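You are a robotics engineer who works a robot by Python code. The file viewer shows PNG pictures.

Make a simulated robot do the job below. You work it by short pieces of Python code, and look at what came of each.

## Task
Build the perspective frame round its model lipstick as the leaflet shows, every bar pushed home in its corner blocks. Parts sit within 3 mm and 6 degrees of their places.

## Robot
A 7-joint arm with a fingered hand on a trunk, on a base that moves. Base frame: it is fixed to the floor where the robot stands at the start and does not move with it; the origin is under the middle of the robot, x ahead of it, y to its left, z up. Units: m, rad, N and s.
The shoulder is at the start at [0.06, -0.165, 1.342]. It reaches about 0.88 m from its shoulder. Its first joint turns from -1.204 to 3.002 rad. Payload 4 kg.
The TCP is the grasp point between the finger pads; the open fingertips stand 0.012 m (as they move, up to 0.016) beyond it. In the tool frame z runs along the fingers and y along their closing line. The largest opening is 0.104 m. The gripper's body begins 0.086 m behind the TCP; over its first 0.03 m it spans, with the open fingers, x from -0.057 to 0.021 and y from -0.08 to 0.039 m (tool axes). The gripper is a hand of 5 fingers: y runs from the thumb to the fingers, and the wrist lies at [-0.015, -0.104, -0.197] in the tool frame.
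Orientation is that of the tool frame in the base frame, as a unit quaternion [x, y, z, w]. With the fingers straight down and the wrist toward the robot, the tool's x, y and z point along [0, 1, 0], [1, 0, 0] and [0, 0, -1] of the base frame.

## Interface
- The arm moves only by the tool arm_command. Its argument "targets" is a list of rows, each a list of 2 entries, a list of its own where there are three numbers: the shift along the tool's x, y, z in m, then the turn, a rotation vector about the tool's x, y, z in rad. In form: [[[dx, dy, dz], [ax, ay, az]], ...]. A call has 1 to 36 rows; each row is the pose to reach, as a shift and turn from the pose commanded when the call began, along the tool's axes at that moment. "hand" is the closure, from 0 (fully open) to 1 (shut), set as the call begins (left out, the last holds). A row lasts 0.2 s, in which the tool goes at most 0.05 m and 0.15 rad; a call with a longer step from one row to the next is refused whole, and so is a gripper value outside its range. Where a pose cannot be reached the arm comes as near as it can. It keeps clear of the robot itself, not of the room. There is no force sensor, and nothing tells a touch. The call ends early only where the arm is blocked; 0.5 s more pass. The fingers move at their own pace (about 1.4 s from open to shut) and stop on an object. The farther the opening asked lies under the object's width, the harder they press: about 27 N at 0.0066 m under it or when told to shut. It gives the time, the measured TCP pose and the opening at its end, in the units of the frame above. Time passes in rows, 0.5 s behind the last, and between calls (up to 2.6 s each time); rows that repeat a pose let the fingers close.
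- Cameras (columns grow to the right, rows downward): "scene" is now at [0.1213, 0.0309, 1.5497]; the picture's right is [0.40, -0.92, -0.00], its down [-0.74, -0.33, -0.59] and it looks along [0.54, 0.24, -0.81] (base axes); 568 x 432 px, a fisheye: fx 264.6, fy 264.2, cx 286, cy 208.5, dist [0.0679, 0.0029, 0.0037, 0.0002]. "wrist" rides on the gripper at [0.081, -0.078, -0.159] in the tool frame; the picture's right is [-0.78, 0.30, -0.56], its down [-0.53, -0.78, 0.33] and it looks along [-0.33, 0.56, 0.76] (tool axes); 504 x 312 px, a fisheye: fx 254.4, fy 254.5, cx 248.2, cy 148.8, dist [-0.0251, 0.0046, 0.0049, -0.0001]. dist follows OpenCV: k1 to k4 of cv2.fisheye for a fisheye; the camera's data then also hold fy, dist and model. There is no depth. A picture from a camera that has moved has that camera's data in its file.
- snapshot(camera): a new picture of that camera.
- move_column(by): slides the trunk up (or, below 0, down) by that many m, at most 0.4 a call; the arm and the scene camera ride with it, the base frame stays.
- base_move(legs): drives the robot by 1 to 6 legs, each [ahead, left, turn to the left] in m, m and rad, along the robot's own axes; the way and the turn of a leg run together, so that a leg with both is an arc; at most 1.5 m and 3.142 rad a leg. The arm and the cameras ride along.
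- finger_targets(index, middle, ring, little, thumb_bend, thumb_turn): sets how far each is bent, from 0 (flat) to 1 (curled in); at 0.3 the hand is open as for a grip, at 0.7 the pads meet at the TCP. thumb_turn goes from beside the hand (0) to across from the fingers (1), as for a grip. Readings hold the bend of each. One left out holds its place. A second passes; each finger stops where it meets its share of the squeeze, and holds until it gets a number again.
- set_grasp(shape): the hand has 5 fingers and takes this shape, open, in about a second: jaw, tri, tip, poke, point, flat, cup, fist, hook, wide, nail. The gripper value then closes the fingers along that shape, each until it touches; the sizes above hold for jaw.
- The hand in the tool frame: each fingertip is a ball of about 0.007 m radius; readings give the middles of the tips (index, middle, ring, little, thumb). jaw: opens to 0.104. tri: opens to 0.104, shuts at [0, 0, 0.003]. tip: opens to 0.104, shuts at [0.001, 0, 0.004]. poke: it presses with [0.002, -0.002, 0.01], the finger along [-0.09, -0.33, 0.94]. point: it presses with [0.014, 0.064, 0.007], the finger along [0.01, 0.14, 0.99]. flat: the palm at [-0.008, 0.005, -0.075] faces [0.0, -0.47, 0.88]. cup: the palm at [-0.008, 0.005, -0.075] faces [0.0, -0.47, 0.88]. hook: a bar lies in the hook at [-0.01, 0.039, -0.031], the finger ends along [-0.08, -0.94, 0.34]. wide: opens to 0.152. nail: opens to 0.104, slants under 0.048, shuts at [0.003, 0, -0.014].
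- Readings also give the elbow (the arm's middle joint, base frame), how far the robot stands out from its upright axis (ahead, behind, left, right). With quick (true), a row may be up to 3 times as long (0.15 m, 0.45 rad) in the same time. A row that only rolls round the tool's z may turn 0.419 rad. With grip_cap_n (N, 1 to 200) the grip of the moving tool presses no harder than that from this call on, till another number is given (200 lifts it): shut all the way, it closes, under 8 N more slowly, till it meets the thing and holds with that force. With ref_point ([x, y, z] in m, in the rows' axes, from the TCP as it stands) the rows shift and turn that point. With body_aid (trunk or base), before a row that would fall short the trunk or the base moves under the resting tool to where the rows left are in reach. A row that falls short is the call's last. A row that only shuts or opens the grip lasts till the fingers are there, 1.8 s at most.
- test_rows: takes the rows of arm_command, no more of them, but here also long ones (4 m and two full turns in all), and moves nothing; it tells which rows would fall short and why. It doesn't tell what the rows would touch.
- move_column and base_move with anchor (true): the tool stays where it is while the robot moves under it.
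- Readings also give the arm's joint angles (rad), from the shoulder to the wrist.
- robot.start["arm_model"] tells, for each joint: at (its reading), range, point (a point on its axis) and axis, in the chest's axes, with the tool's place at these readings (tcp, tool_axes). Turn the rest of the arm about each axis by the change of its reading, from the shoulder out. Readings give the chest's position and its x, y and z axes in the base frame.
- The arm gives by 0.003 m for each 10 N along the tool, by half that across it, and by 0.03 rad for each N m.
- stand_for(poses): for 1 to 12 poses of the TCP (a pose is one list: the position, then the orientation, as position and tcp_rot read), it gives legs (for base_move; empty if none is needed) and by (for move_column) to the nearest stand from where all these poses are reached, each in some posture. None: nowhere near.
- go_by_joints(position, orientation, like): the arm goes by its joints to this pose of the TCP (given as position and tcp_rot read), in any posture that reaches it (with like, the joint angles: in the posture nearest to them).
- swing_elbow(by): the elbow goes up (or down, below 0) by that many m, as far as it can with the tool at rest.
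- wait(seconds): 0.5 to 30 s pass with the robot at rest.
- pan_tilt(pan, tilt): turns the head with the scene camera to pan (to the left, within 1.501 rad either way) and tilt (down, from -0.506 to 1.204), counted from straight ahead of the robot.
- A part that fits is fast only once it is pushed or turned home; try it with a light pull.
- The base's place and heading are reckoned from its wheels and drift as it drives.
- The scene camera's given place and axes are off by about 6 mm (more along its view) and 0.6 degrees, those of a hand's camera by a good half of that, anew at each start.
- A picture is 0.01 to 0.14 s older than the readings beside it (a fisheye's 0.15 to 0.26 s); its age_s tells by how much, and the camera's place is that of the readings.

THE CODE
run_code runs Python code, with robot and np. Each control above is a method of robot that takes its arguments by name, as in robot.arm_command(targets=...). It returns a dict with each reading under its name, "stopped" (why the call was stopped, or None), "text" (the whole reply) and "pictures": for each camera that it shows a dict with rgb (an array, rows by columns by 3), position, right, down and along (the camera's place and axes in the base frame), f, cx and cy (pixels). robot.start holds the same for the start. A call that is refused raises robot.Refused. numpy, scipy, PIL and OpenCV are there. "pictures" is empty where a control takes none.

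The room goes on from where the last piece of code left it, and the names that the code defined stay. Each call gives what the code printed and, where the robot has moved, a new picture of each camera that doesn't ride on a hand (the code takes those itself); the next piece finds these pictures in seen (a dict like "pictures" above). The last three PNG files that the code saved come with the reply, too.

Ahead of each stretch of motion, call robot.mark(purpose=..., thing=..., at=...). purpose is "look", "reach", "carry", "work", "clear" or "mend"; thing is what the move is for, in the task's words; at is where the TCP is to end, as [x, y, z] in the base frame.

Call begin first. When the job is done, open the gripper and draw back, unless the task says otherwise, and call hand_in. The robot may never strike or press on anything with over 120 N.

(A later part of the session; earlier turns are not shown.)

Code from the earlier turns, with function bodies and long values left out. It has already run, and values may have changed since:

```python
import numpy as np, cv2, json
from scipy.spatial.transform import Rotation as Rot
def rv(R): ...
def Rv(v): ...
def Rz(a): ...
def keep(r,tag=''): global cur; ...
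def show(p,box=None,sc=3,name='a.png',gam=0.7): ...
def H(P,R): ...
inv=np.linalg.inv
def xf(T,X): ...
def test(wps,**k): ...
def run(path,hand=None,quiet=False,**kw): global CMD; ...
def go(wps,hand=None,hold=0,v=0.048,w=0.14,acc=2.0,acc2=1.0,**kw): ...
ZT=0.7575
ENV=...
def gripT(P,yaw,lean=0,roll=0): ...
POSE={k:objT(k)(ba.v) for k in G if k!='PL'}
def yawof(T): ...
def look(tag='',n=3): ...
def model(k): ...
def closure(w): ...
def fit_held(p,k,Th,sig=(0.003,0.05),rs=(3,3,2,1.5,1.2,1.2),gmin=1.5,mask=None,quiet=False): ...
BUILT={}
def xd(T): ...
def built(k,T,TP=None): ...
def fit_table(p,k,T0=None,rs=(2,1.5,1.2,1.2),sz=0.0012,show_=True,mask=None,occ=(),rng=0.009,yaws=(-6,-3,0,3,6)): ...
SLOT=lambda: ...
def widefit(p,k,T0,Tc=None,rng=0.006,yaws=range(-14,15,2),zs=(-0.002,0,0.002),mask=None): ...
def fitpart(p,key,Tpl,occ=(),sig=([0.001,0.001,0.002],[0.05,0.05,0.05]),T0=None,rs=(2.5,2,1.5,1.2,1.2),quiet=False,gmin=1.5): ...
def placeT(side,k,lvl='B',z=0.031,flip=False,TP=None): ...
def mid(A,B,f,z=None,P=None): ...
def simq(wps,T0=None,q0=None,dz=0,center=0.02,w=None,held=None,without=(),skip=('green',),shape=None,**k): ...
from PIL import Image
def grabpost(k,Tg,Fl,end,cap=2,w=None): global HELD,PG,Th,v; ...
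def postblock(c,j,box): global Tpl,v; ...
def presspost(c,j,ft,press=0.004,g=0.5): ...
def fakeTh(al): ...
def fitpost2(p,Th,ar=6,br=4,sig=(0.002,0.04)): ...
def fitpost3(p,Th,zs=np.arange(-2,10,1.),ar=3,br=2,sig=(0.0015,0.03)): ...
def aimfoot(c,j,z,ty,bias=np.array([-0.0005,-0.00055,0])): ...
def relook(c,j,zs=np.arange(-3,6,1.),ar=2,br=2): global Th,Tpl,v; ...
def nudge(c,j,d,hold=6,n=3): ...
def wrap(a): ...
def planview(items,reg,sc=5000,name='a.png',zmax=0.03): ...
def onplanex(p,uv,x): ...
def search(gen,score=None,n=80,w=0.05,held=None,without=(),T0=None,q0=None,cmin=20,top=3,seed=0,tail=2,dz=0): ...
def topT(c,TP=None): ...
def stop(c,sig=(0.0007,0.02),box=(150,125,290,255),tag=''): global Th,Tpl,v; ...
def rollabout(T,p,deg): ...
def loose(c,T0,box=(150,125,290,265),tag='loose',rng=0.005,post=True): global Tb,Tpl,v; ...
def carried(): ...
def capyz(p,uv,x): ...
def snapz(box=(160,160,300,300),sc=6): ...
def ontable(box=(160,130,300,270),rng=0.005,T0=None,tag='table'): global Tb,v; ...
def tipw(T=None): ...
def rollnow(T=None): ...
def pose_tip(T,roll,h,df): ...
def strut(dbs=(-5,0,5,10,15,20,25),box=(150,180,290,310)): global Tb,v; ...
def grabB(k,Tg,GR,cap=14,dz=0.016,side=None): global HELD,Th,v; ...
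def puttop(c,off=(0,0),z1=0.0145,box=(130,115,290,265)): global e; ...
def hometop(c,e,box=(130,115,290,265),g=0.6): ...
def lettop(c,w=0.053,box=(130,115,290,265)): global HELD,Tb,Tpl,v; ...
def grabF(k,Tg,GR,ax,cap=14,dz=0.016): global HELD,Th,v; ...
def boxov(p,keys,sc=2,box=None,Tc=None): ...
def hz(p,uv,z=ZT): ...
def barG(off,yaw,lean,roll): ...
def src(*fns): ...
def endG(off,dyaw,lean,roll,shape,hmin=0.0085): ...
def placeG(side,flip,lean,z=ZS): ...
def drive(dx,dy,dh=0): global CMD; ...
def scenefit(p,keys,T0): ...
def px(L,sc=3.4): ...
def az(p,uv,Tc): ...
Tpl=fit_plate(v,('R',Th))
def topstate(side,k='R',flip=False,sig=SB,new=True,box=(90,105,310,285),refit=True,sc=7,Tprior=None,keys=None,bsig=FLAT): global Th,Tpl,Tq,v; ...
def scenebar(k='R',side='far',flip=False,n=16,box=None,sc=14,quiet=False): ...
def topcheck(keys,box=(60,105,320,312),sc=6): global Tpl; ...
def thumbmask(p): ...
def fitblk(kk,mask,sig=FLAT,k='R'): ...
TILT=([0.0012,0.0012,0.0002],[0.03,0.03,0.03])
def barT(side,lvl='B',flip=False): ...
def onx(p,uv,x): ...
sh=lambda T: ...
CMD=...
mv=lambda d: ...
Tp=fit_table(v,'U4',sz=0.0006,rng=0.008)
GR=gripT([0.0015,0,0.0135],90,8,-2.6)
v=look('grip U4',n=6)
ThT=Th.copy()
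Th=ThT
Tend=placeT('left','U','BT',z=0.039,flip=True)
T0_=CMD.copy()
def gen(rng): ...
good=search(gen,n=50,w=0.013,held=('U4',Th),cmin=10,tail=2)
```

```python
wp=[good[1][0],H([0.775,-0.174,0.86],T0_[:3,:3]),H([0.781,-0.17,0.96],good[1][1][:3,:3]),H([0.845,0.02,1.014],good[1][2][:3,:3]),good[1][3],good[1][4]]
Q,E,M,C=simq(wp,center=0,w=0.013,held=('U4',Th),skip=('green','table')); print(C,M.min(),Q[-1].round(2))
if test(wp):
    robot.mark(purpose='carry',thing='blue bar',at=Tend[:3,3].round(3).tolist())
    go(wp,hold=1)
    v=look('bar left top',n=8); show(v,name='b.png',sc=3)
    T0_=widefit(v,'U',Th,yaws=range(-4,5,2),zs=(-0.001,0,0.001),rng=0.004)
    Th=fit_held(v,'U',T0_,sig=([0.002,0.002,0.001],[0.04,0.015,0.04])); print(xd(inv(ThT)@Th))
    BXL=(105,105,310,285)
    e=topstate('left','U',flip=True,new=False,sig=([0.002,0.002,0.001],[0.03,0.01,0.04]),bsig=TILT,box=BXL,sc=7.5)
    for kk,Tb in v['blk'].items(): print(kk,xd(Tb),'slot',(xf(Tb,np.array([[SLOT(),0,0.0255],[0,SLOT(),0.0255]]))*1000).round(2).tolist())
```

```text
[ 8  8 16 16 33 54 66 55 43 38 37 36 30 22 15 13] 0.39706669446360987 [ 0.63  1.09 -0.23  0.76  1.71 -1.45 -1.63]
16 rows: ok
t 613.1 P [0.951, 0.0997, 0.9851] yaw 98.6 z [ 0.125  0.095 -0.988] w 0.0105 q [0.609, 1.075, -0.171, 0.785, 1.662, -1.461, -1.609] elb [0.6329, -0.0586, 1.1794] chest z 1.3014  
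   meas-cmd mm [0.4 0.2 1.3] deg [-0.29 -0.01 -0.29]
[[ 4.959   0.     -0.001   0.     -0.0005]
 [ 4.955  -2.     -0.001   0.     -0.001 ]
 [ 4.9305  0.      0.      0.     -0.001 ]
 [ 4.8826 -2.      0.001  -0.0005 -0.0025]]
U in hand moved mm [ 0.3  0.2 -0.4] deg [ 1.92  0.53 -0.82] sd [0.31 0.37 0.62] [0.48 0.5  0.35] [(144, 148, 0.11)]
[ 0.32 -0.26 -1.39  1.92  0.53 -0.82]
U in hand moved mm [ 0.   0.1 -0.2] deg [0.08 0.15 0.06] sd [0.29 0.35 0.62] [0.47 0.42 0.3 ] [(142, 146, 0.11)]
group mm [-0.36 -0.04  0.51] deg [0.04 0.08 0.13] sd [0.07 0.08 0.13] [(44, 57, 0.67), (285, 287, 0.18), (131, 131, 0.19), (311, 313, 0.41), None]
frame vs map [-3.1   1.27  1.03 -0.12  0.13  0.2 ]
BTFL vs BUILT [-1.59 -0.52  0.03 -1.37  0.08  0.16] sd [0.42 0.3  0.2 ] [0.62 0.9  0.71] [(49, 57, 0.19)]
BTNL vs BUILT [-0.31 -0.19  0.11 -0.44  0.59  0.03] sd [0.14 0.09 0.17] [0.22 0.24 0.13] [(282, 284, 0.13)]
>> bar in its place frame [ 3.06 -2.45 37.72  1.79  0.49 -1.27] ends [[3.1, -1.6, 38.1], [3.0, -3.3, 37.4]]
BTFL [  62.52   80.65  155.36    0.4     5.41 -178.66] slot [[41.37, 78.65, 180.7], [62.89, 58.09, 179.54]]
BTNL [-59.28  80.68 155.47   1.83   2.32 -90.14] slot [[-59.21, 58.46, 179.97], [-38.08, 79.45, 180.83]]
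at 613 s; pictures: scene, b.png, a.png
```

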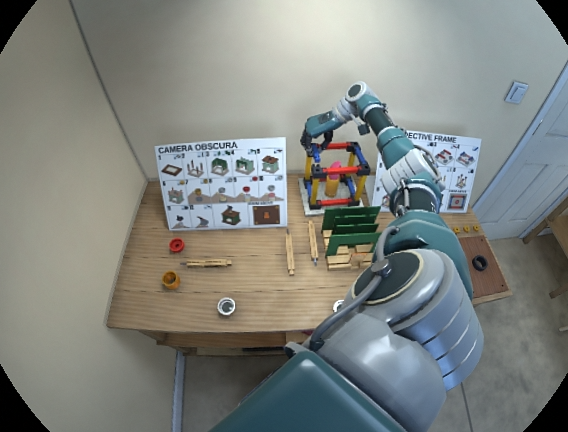

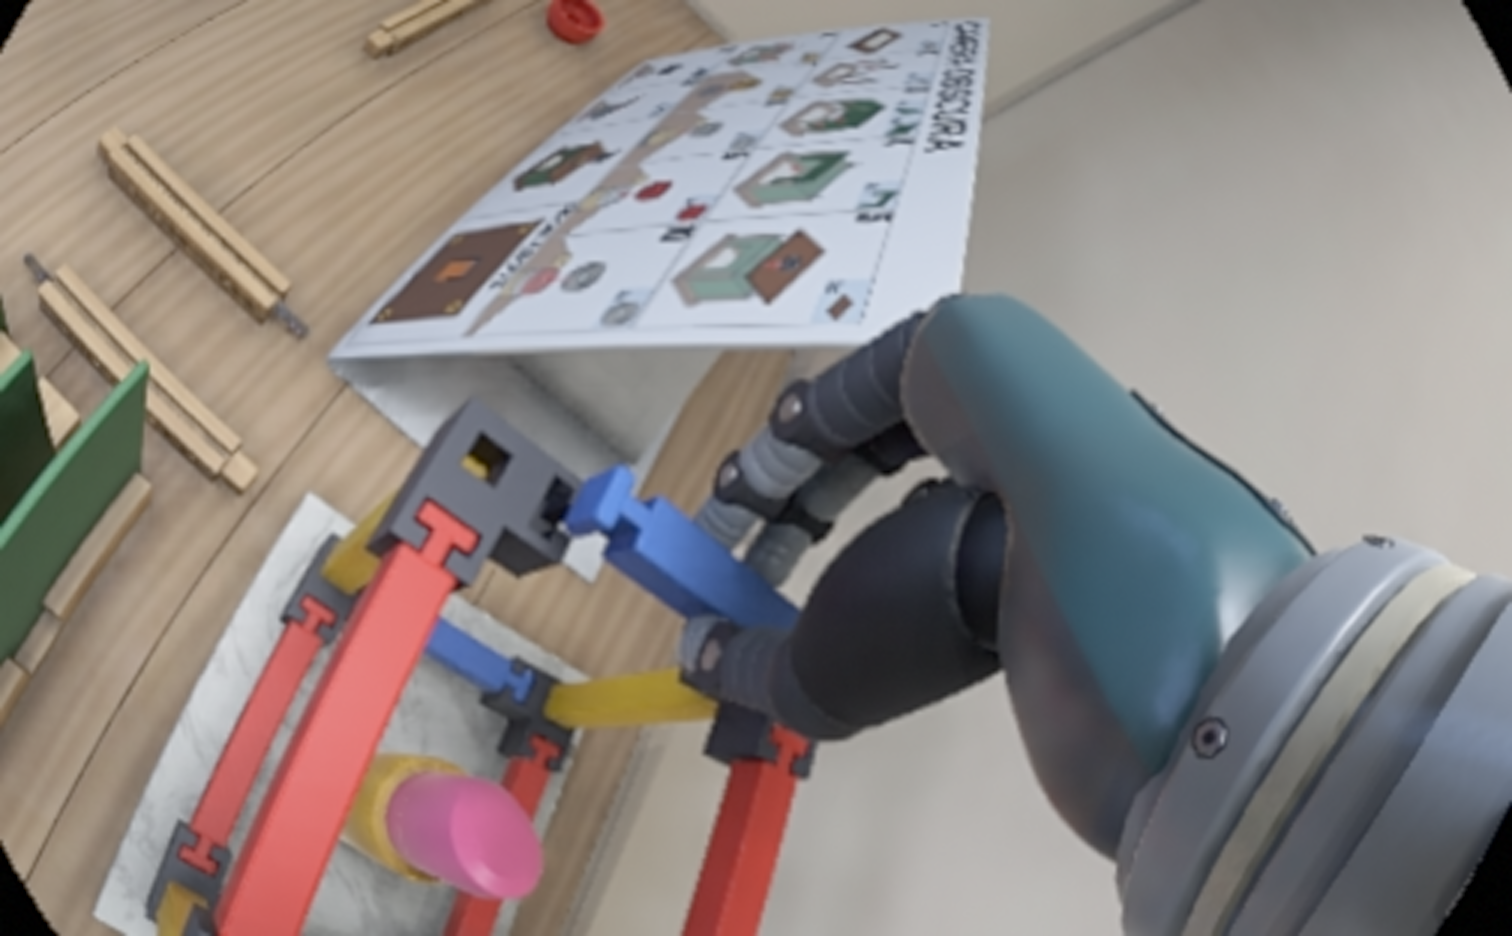

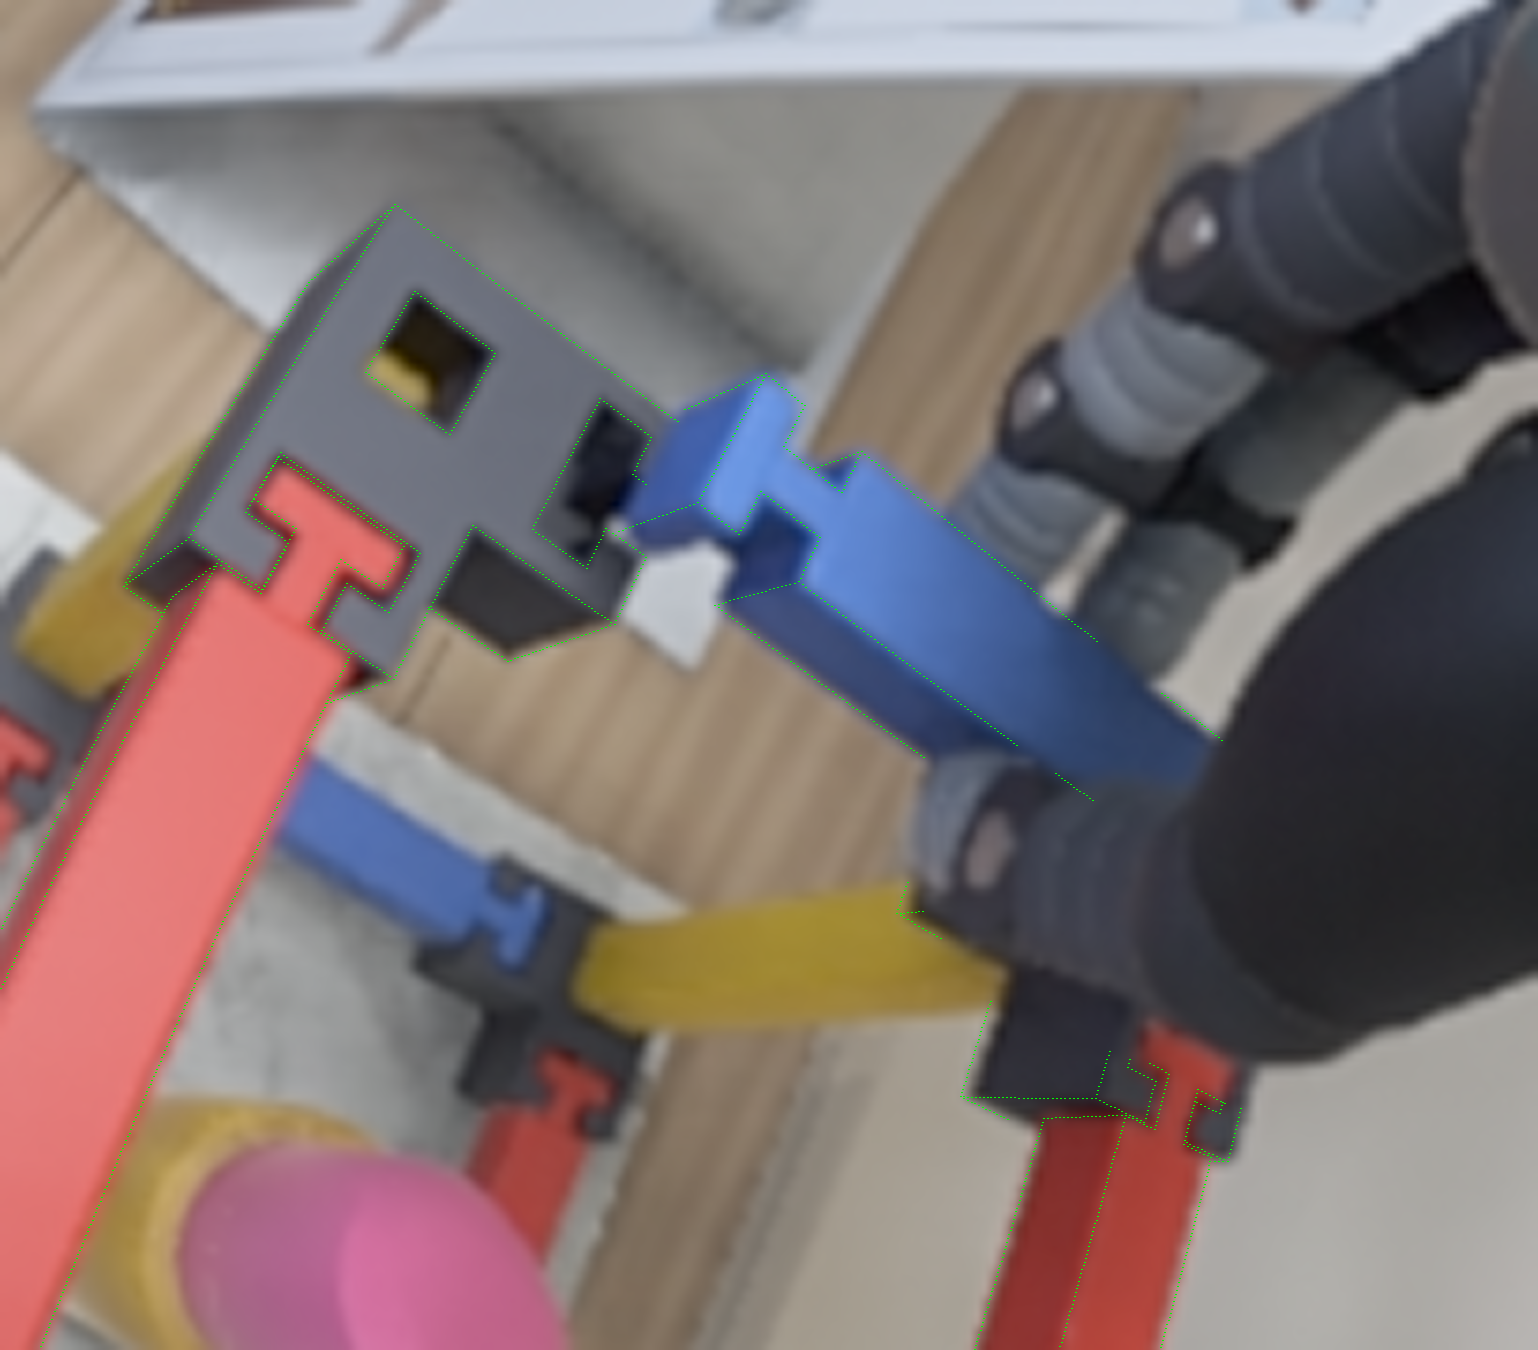

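```python
Tb=v['blk']['BTFL']; T_old=BUILT['BTFL']
Tb=H(Tb[:3,3]+[0,-0.0002,0],Rot.from_rotvec(0.75*rv(Tb[:3,:3]@T_old[:3,:3].T)).as_matrix()@T_old[:3,:3]); built('BTFL',Tb); built('BTNL',v['blk']['BTNL'])
T_=BUILT['RTfar']; Tf=fitpart(v,'RTfar',Tpl,[(Th,model('U')[1])],sig=([0.001,0.0015,0.0003],[0.01,0.005,0.02])); built('RTfar',inv(Tpl)@Tf)
Tf=fitpart(v,'RTnear',Tpl,[(Th,model('U')[1])],sig=([0.001,0.0015,0.0003],[0.01,0.005,0.02])); built('RTnear',inv(Tpl)@Tf)
print((xf(BUILT['BTFL'],np.array([[SLOT(),0,0.0255]]))*1000).round(2),(xf(BUILT['BTNL'],np.array([[0,SLOT(),0.0255]]))*1000).round(2))
Tq=Tpl@barT('left','BT',True); print(xd(inv(Tq)@Th))
def tilt(x,y,pitch,yaw=0,roll=0): return Tq@H([x/1000,y/1000,0],Rv(np.radians([roll,pitch,yaw])))
def aimz(T,z): return CMD@H(T[:3,3]+Tq[:3,2]*z,T[:3,:3])@inv(Th)
go([(aimz(tilt(0.8,0,2.0),0.029),0.003)],w=0.015,acc=0.5,acc2=0.5,hold=1)
e=topstate('left','U',flip=True,box=BXL,sc=7.5,bsig=([0.001,0.001,0.0001],[0.003,0.003,0.01]))
```

```text
RTfar vs BUILT [ 0.16  0.11 -0.09  0.06 -0.05  0.28] sd [0.17 0.3  0.29] [0.45 0.27 0.34] [(130, 130, 0.15)]
RTnear vs BUILT [ 0.44  0.03  0.01 -0.72 -0.03 -0.41] sd [0.14 0.09 0.27] [0.33 0.27 0.09] [(310, 314, 0.12)]
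[[ 41.37  78.61 180.72]] [[-38.08  79.45 180.83]]
[ 2.29 -2.23 37.77  0.98  0.54 -1.14]
t 614.4 P [0.9501, 0.1038, 0.9754] yaw 99.9 z [ 0.101  0.087 -0.991] w 0.0105 q [0.661, 1.051, -0.204, 0.728, 1.634, -1.492, -1.641] elb [0.6369, -0.0481, 1.1758] chest z 1.3014  
   meas-cmd mm [1.2 1.5 0.4] deg [ 0.18  0.   -0.13]
U in hand moved mm [-0.1  0.   0. ] deg [0.04 0.09 0.05] sd [0.24 0.27 0.46] [0.4  0.36 0.28] [(139, 146, 0.12)]
group mm [-0.17  0.05  0.19] deg [0.01 0.03 0.15] sd [0.06 0.07 0.12] [(47, 57, 0.25), (279, 280, 0.14), (121, 121, 0.12), (317, 319, 0.14), None]
frame vs map [-1.51  2.11 -0.16 -0.19  0.01  0.23]
BTFL vs BUILT [ 0.07  0.01 -0.   -0.02  0.    0.08] sd [0.25 0.15 0.1 ] [0.16 0.17 0.47] [(48, 57, 0.24)]
BTNL vs BUILT [ 0.01 -0.01  0.03 -0.03  0.01  0.  ] sd [0.09 0.07 0.1 ] [0.13 0.14 0.12] [(279, 280, 0.13)]
>> bar in its place frame [-0.43  0.07 29.36  0.58  2.2   0.17] ends [[-0.4, -0.1, 30.9], [-0.5, 0.2, 27.9]]
at 614 s; pictures: scene, a.png
```

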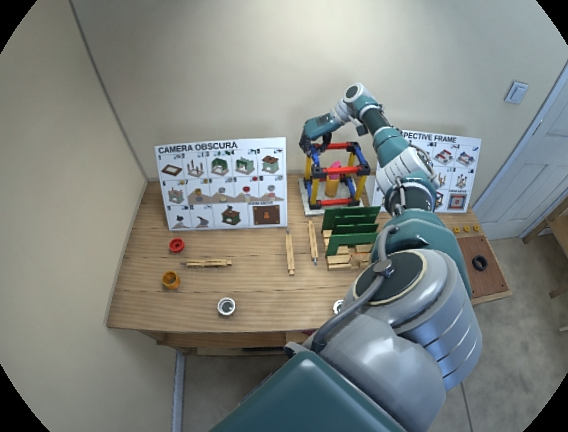

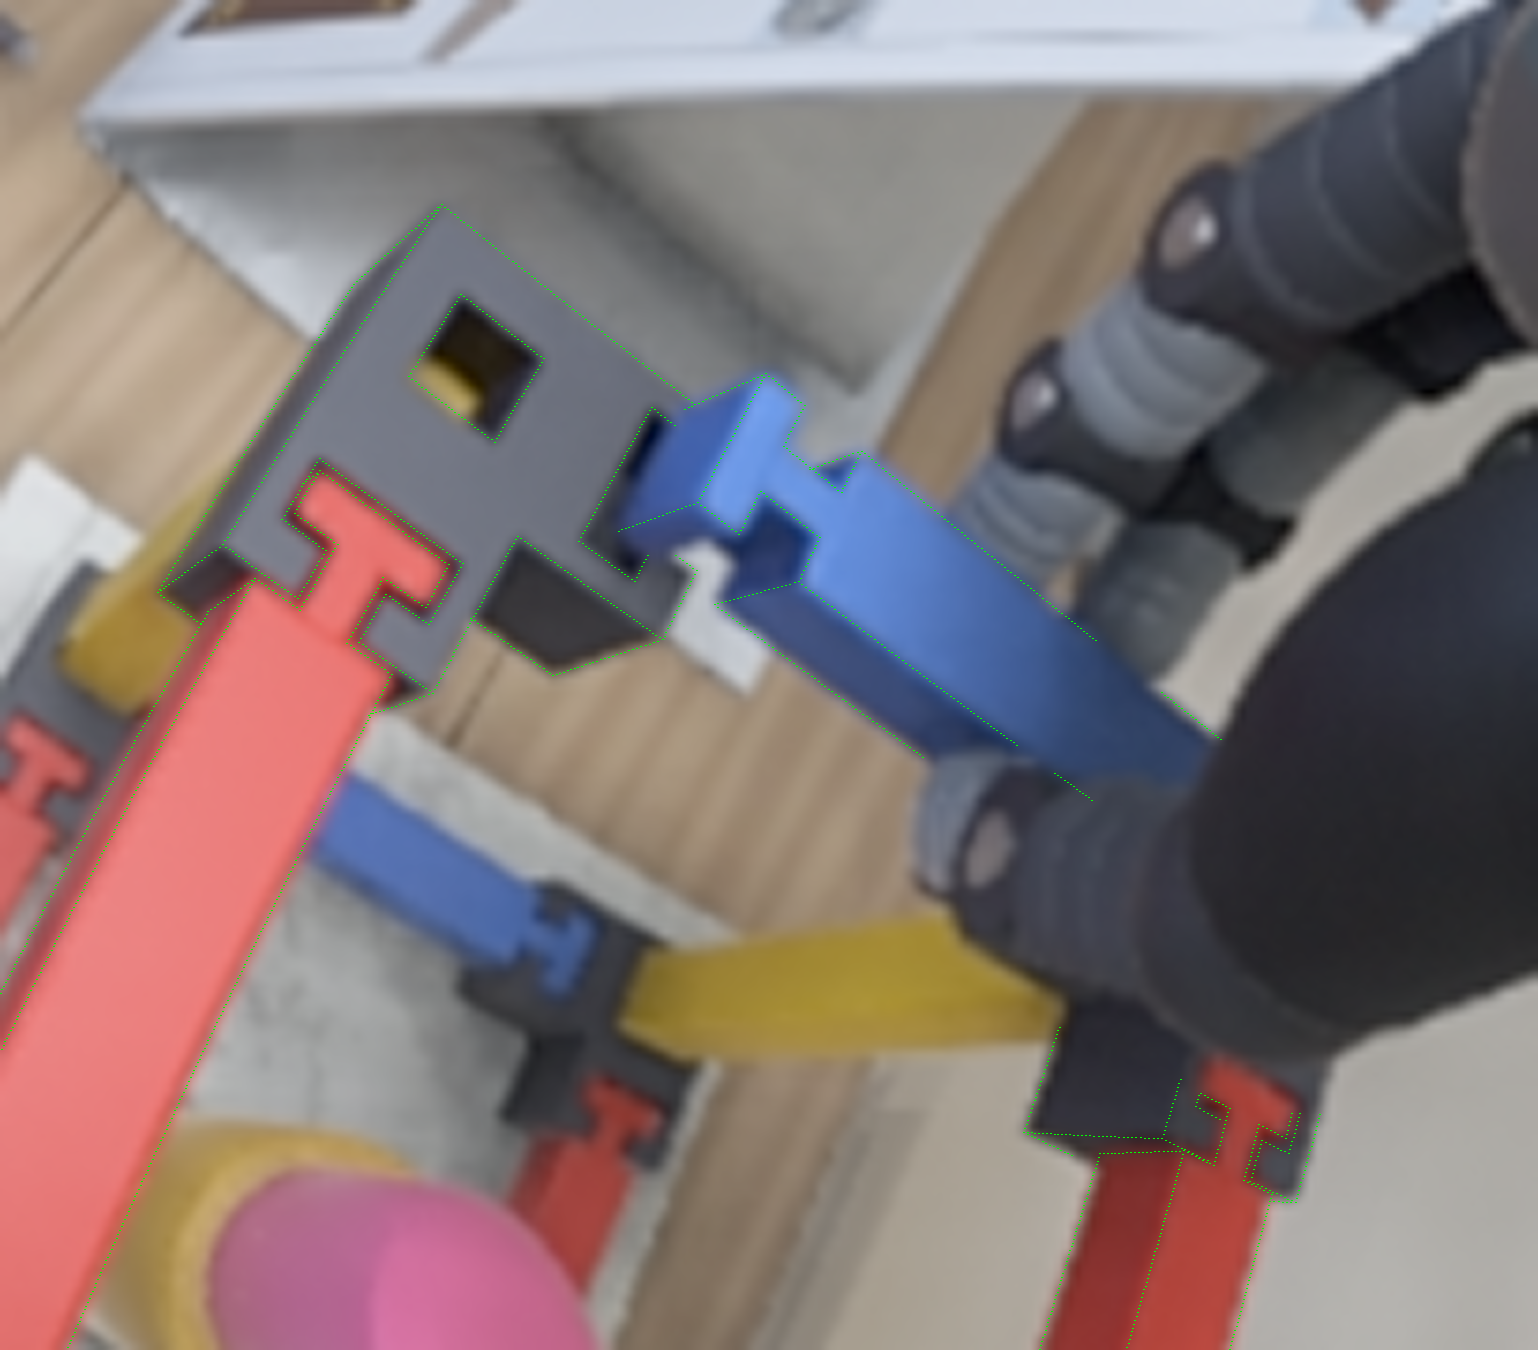

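```python
go([(aimz(tilt(0.85,0,2.3,0,0.3),0.0277),0.002)],w=0.012,acc=0.5,acc2=0.5,hold=1)
BS=([0.001,0.001,0.0001],[0.003,0.003,0.01])
e=topstate('left','U',flip=True,box=BXL,sc=7.5,bsig=BS)
```

```text
t 615.4 P [0.9494, 0.1013, 0.974] yaw 100.0 z [ 0.1    0.077 -0.992] w 0.0105 q [0.675, 1.045, -0.215, 0.714, 1.621, -1.494, -1.646] elb [0.6367, -0.0452, 1.1771] chest z 1.3014  
   meas-cmd mm [-0.8 -1.2  0.6] deg [-0.11 -0.01  0.12]
U in hand moved mm [-0.1 -0.   0.1] deg [0.11 0.08 0.06] sd [0.25 0.27 0.46] [0.4  0.36 0.28] [(139, 146, 0.11)]
group mm [-0.19 -0.    0.31] deg [0.01 0.03 0.15] sd [0.06 0.07 0.12] [(46, 53, 0.21), (282, 285, 0.14), (122, 122, 0.17), (321, 324, 0.14), None]
frame vs map [-2.48  1.59  0.52 -0.21  0.04  0.3 ]
BTFL vs BUILT [ 0.01 -0.02 -0.01 -0.01  0.02 -0.16] sd [0.26 0.14 0.1 ] [0.16 0.17 0.46] [(46, 53, 0.19)]
BTNL vs BUILT [-0.03 -0.02  0.02 -0.01  0.04 -0.03] sd [0.09 0.07 0.1 ] [0.13 0.14 0.12] [(282, 285, 0.14)]
>> bar in its place frame [ 0.59 -0.61 27.45  0.22  2.43  0.23] ends [[0.6, -0.8, 29.1], [0.6, -0.5, 25.8]]
at 615 s; pictures: scene, a.png
```

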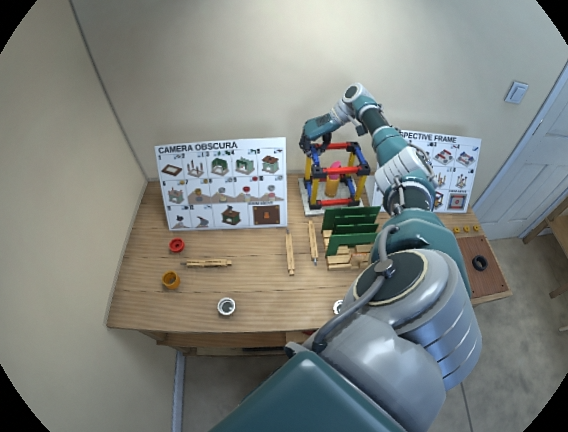

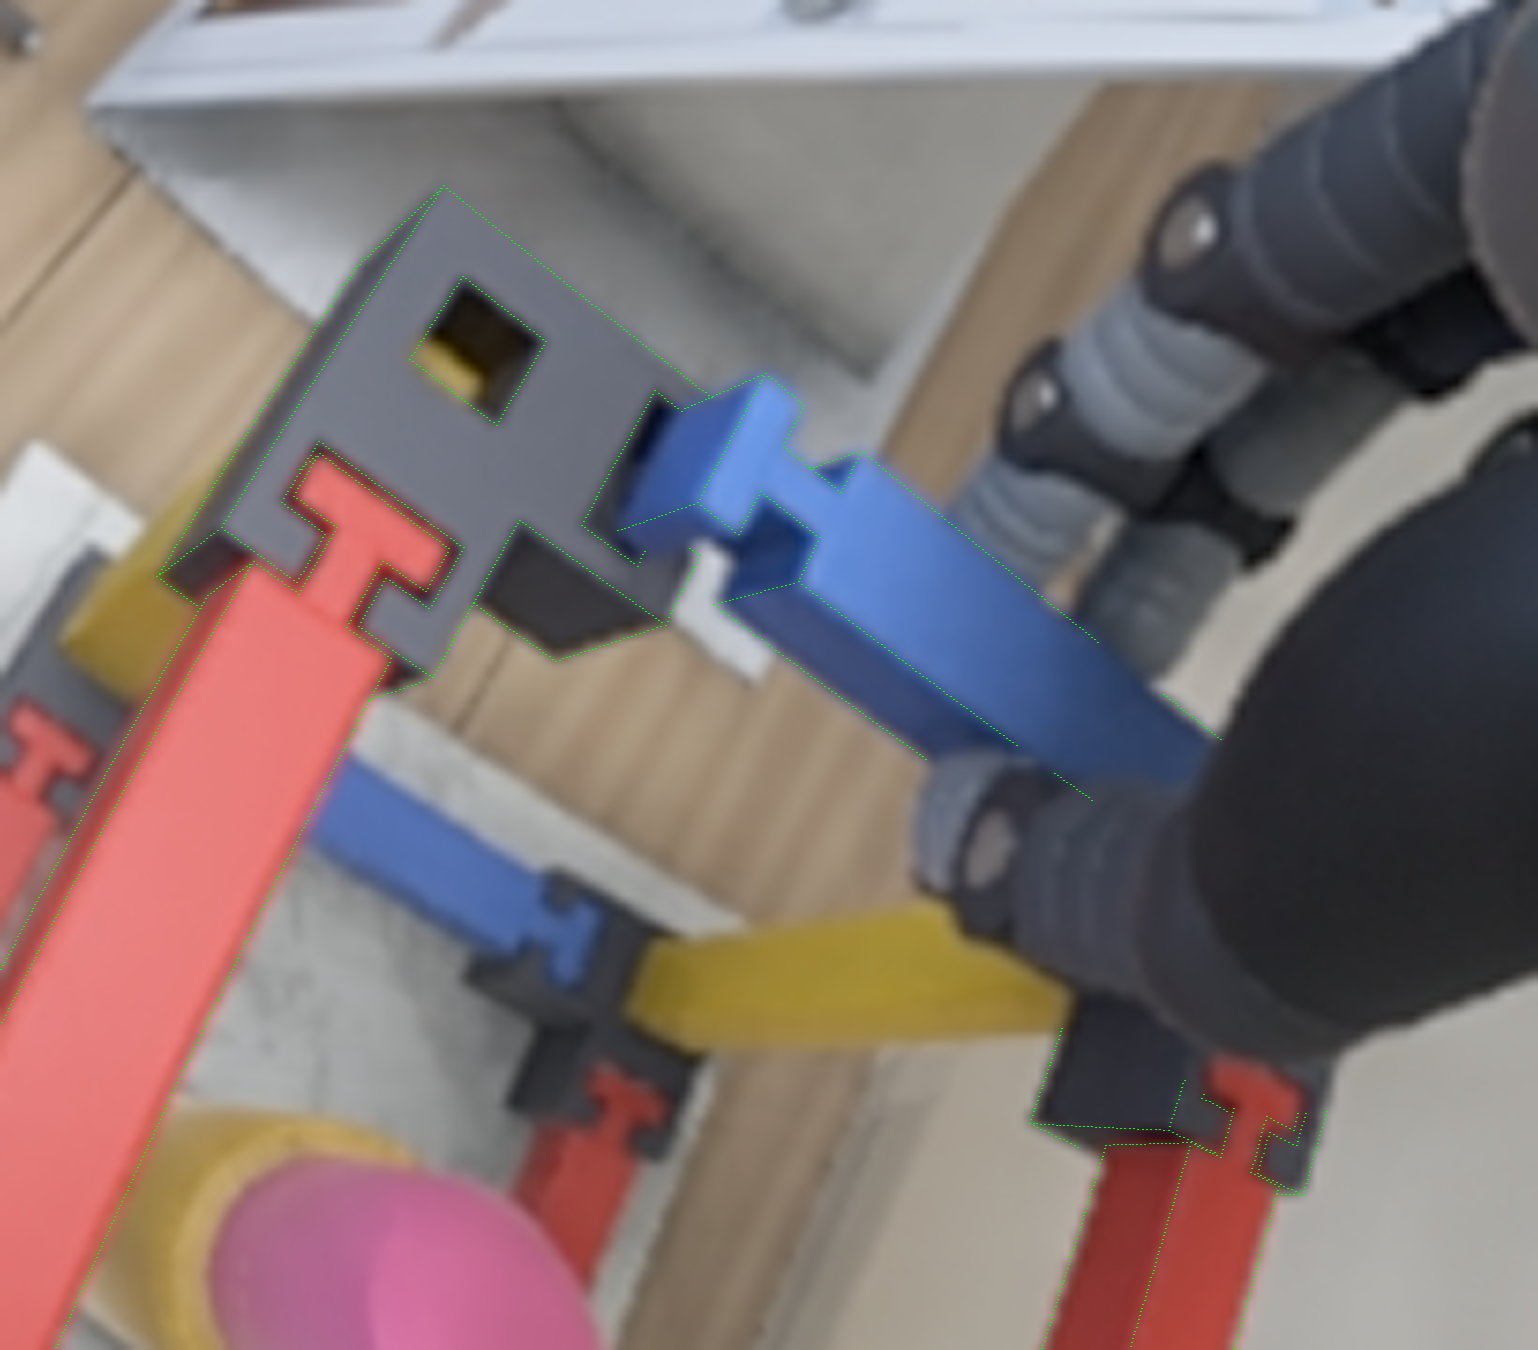

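```python
Ta=tilt(0.75,-0.15,2.4,0.2,0.2)
run([aimz(Ta,z) for z in(0.0273,0.0265,0.0254,0.0247,0.0247)])
e=topstate('left','U',flip=True,box=BXL,sc=7.5,bsig=BS)
```

```text
t 616.4 P [0.9509, 0.1038, 0.972] yaw 100.0 z [ 0.102  0.077 -0.992] w 0.0105 q [0.681, 1.042, -0.216, 0.705, 1.62, -1.492, -1.651] elb [0.6358, -0.046, 1.1734] chest z 1.3014  
   meas-cmd mm [0.6 0.7 1.4] deg [-0.08 -0.1   0.15]
U in hand moved mm [-0.1 -0.   0.1] deg [0.03 0.13 0.07] sd [0.24 0.26 0.46] [0.4  0.36 0.28] [(140, 146, 0.11)]
group mm [-0.21 -0.11  0.46] deg [0.01 0.02 0.12] sd [0.06 0.07 0.12] [(43, 54, 0.25), (287, 288, 0.13), (123, 123, 0.16), (319, 324, 0.12), None]
frame vs map [-1.12  1.62  1.15 -0.17 -0.08  0.3 ]
BTFL vs BUILT [-0.05  0.03 -0.01 -0.04  0.02 -0.05] sd [0.26 0.16 0.1 ] [0.17 0.17 0.47] [(43, 54, 0.22)]
BTNL vs BUILT [-0.03 -0.04  0.   -0.01  0.06  0.02] sd [0.09 0.07 0.09] [0.13 0.14 0.12] [(286, 287, 0.13)]
>> bar in its place frame [ 0.72 -0.16 24.65  0.19  2.54  0.31] ends [[0.8, -0.4, 26.4], [0.7, 0.0, 22.9]]
at 616 s; pictures: scene, a.png
```

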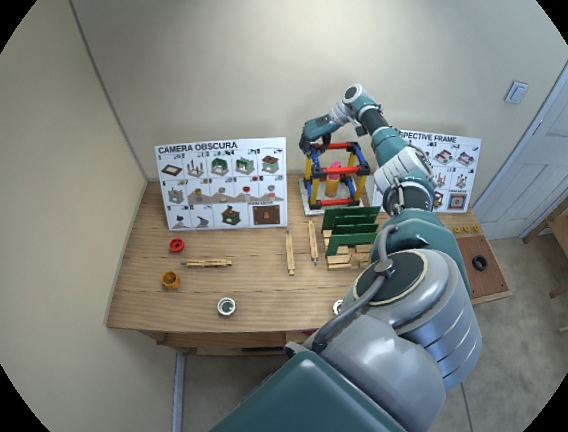

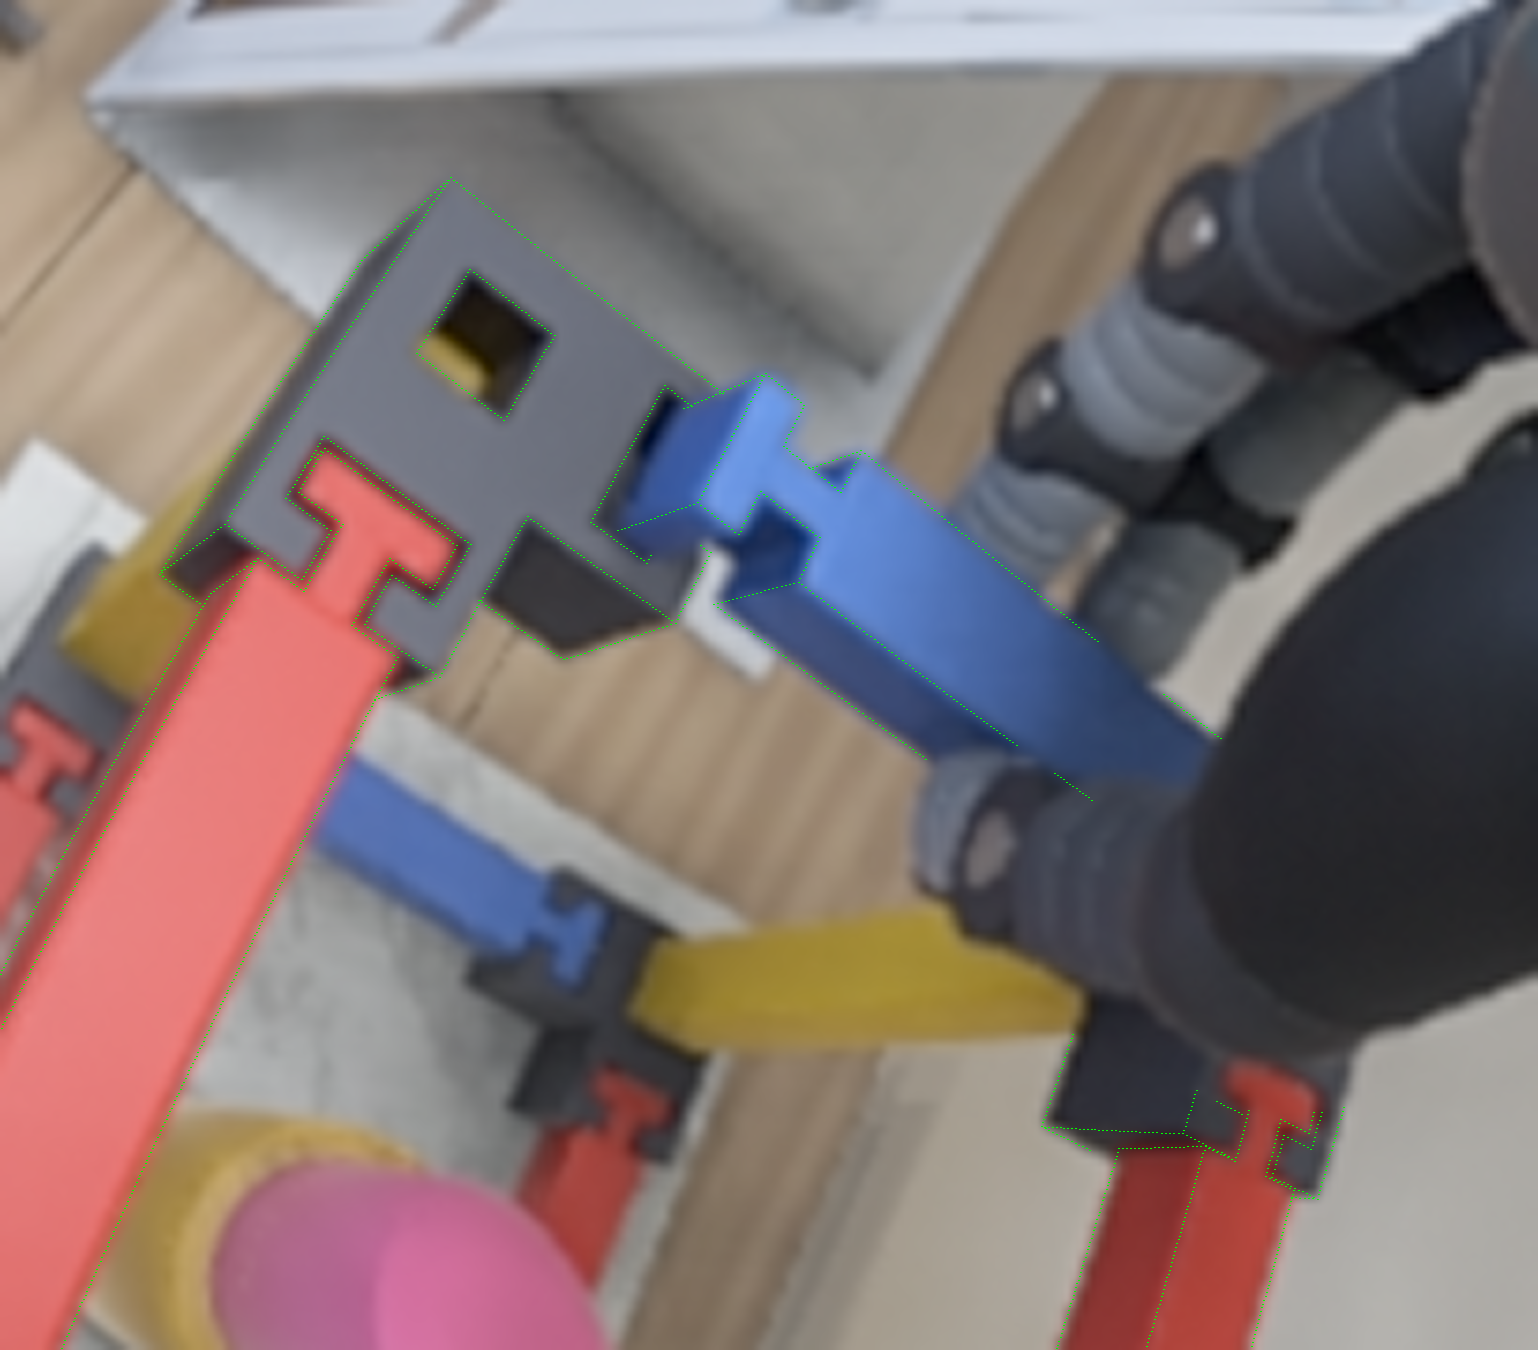

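```python
Ta=tilt(-0.85,0.0,2.3,0.05,0.2)
run([aimz(tilt(0,-0.1,2.45,0.2,0.2),0.02465),aimz(Ta,0.0246),aimz(Ta,0.0246)])
e=topstate('left','U',flip=True,box=BXL,sc=7.5,bsig=BS,keys=['BTNL','RTnear'])
```

```text
t 617.2 P [0.9496, 0.1034, 0.9722] yaw 99.5 z [ 0.098  0.076 -0.992] w 0.0105 q [0.661, 1.045, -0.209, 0.723, 1.625, -1.485, -1.637] elb [0.6353, -0.0478, 1.1794] chest z 1.3014  
   meas-cmd mm [0.9 0.3 1.6] deg [-0.1   0.38 -0.04]
U in hand moved mm [-0. -0.  0.] deg [-0.05  0.07  0.15] sd [0.25 0.26 0.46] [0.4  0.36 0.27] [(140, 146, 0.13)]
group mm [-0.25 -0.26  0.82] deg [0.01 0.02 0.12] sd [0.07 0.14 0.28] [(285, 286, 0.16), (321, 321, 0.11)]
frame vs map [-2.76  1.34  0.82 -0.25  0.08 -0.23]
BTFL vs BUILT [ 0.46 -0.11 -0.01  0.    0.   -0.16] sd [0.25 0.14 0.1 ] [0.16 0.17 0.46] [(46, 58, 0.2)]
BTNL vs BUILT [-0.03 -0.03 -0.01 -0.03  0.05  0.09] sd [0.09 0.07 0.1 ] [0.13 0.14 0.12] [(286, 286, 0.15)]
>> bar in its place frame [-0.59  0.09 24.21  0.21  2.65  0.5 ] ends [[-0.5, -0.3, 26.0], [-0.6, 0.4, 22.4]]
at 617 s; pictures: scene, a.png
```

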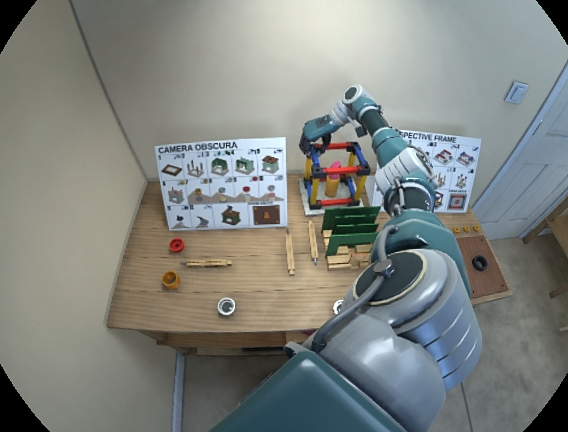

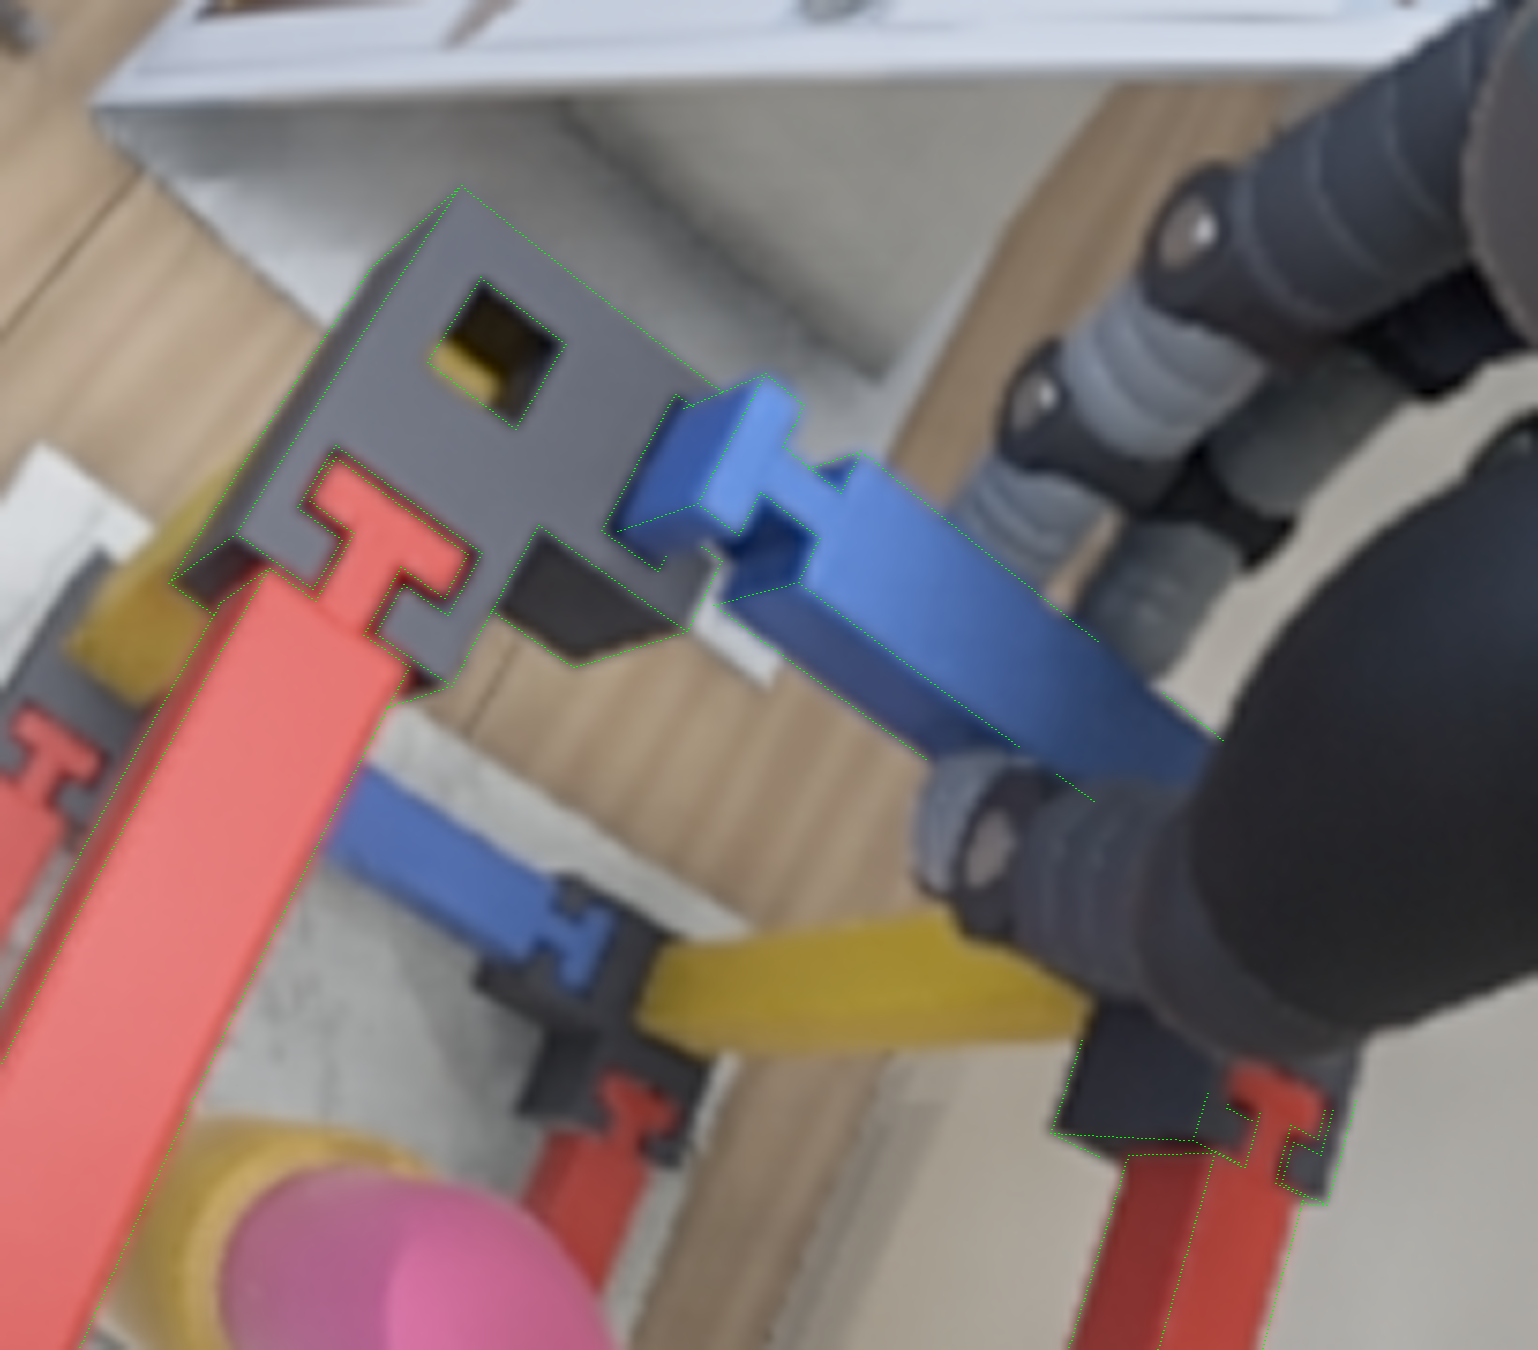

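```python
run([aimz(tilt(-0.75,0.15,2.2,0.3,0.2),0.0236),aimz(tilt(-0.75,0.15,1.5,0.3,0.2),0.0226),aimz(tilt(-0.75,0.1,0.8,0.2,0.2),0.0216),aimz(tilt(-0.7,0.1,0.4,0.2,0.2),0.021),aimz(tilt(-0.7,0.1,0.4,0.2,0.2),0.021)])
e=topstate('left','U',flip=True,box=BXL,sc=7.5,bsig=BS,keys=['BTNL','RTnear'])
```

```text
t 618.2 P [0.9482, 0.1029, 0.9688] yaw 99.2 z [ 0.14   0.077 -0.987] w 0.0105 q [0.571, 1.065, -0.168, 0.808, 1.653, -1.426, -1.623] elb [0.6281, -0.0593, 1.1696] chest z 1.3014  
   meas-cmd mm [ 0.2 -0.2  1.3] deg [-0.26  0.2  -0.06]
U in hand moved mm [-0.1  0.  -0.1] deg [-0.06  0.12  0.31] sd [0.26 0.27 0.47] [0.41 0.38 0.29] [(142, 147, 0.16)]
group mm [-0.35 -0.51  1.29] deg [0.02 0.01 0.06] sd [0.08 0.13 0.25] [(296, 298, 0.16), (320, 320, 0.1)]
frame vs map [-1.51  0.67  1.52 -0.15 -0.03  0.19]
BTFL vs BUILT [ 0.97 -0.22 -0.02 -0.04  0.02 -0.12] sd [0.26 0.15 0.1 ] [0.16 0.17 0.47] [(47, 55, 0.24)]
BTNL vs BUILT [-0.07  0.01  0.    0.02  0.19  0.09] sd [0.09 0.07 0.09] [0.13 0.14 0.12] [(296, 298, 0.14)]
>> bar in its place frame [-1.18  0.48 21.15 -0.11  0.37  0.19] ends [[-1.2, 0.4, 21.4], [-1.2, 0.6, 20.9]]
at 619 s; pictures: scene, a.png
```

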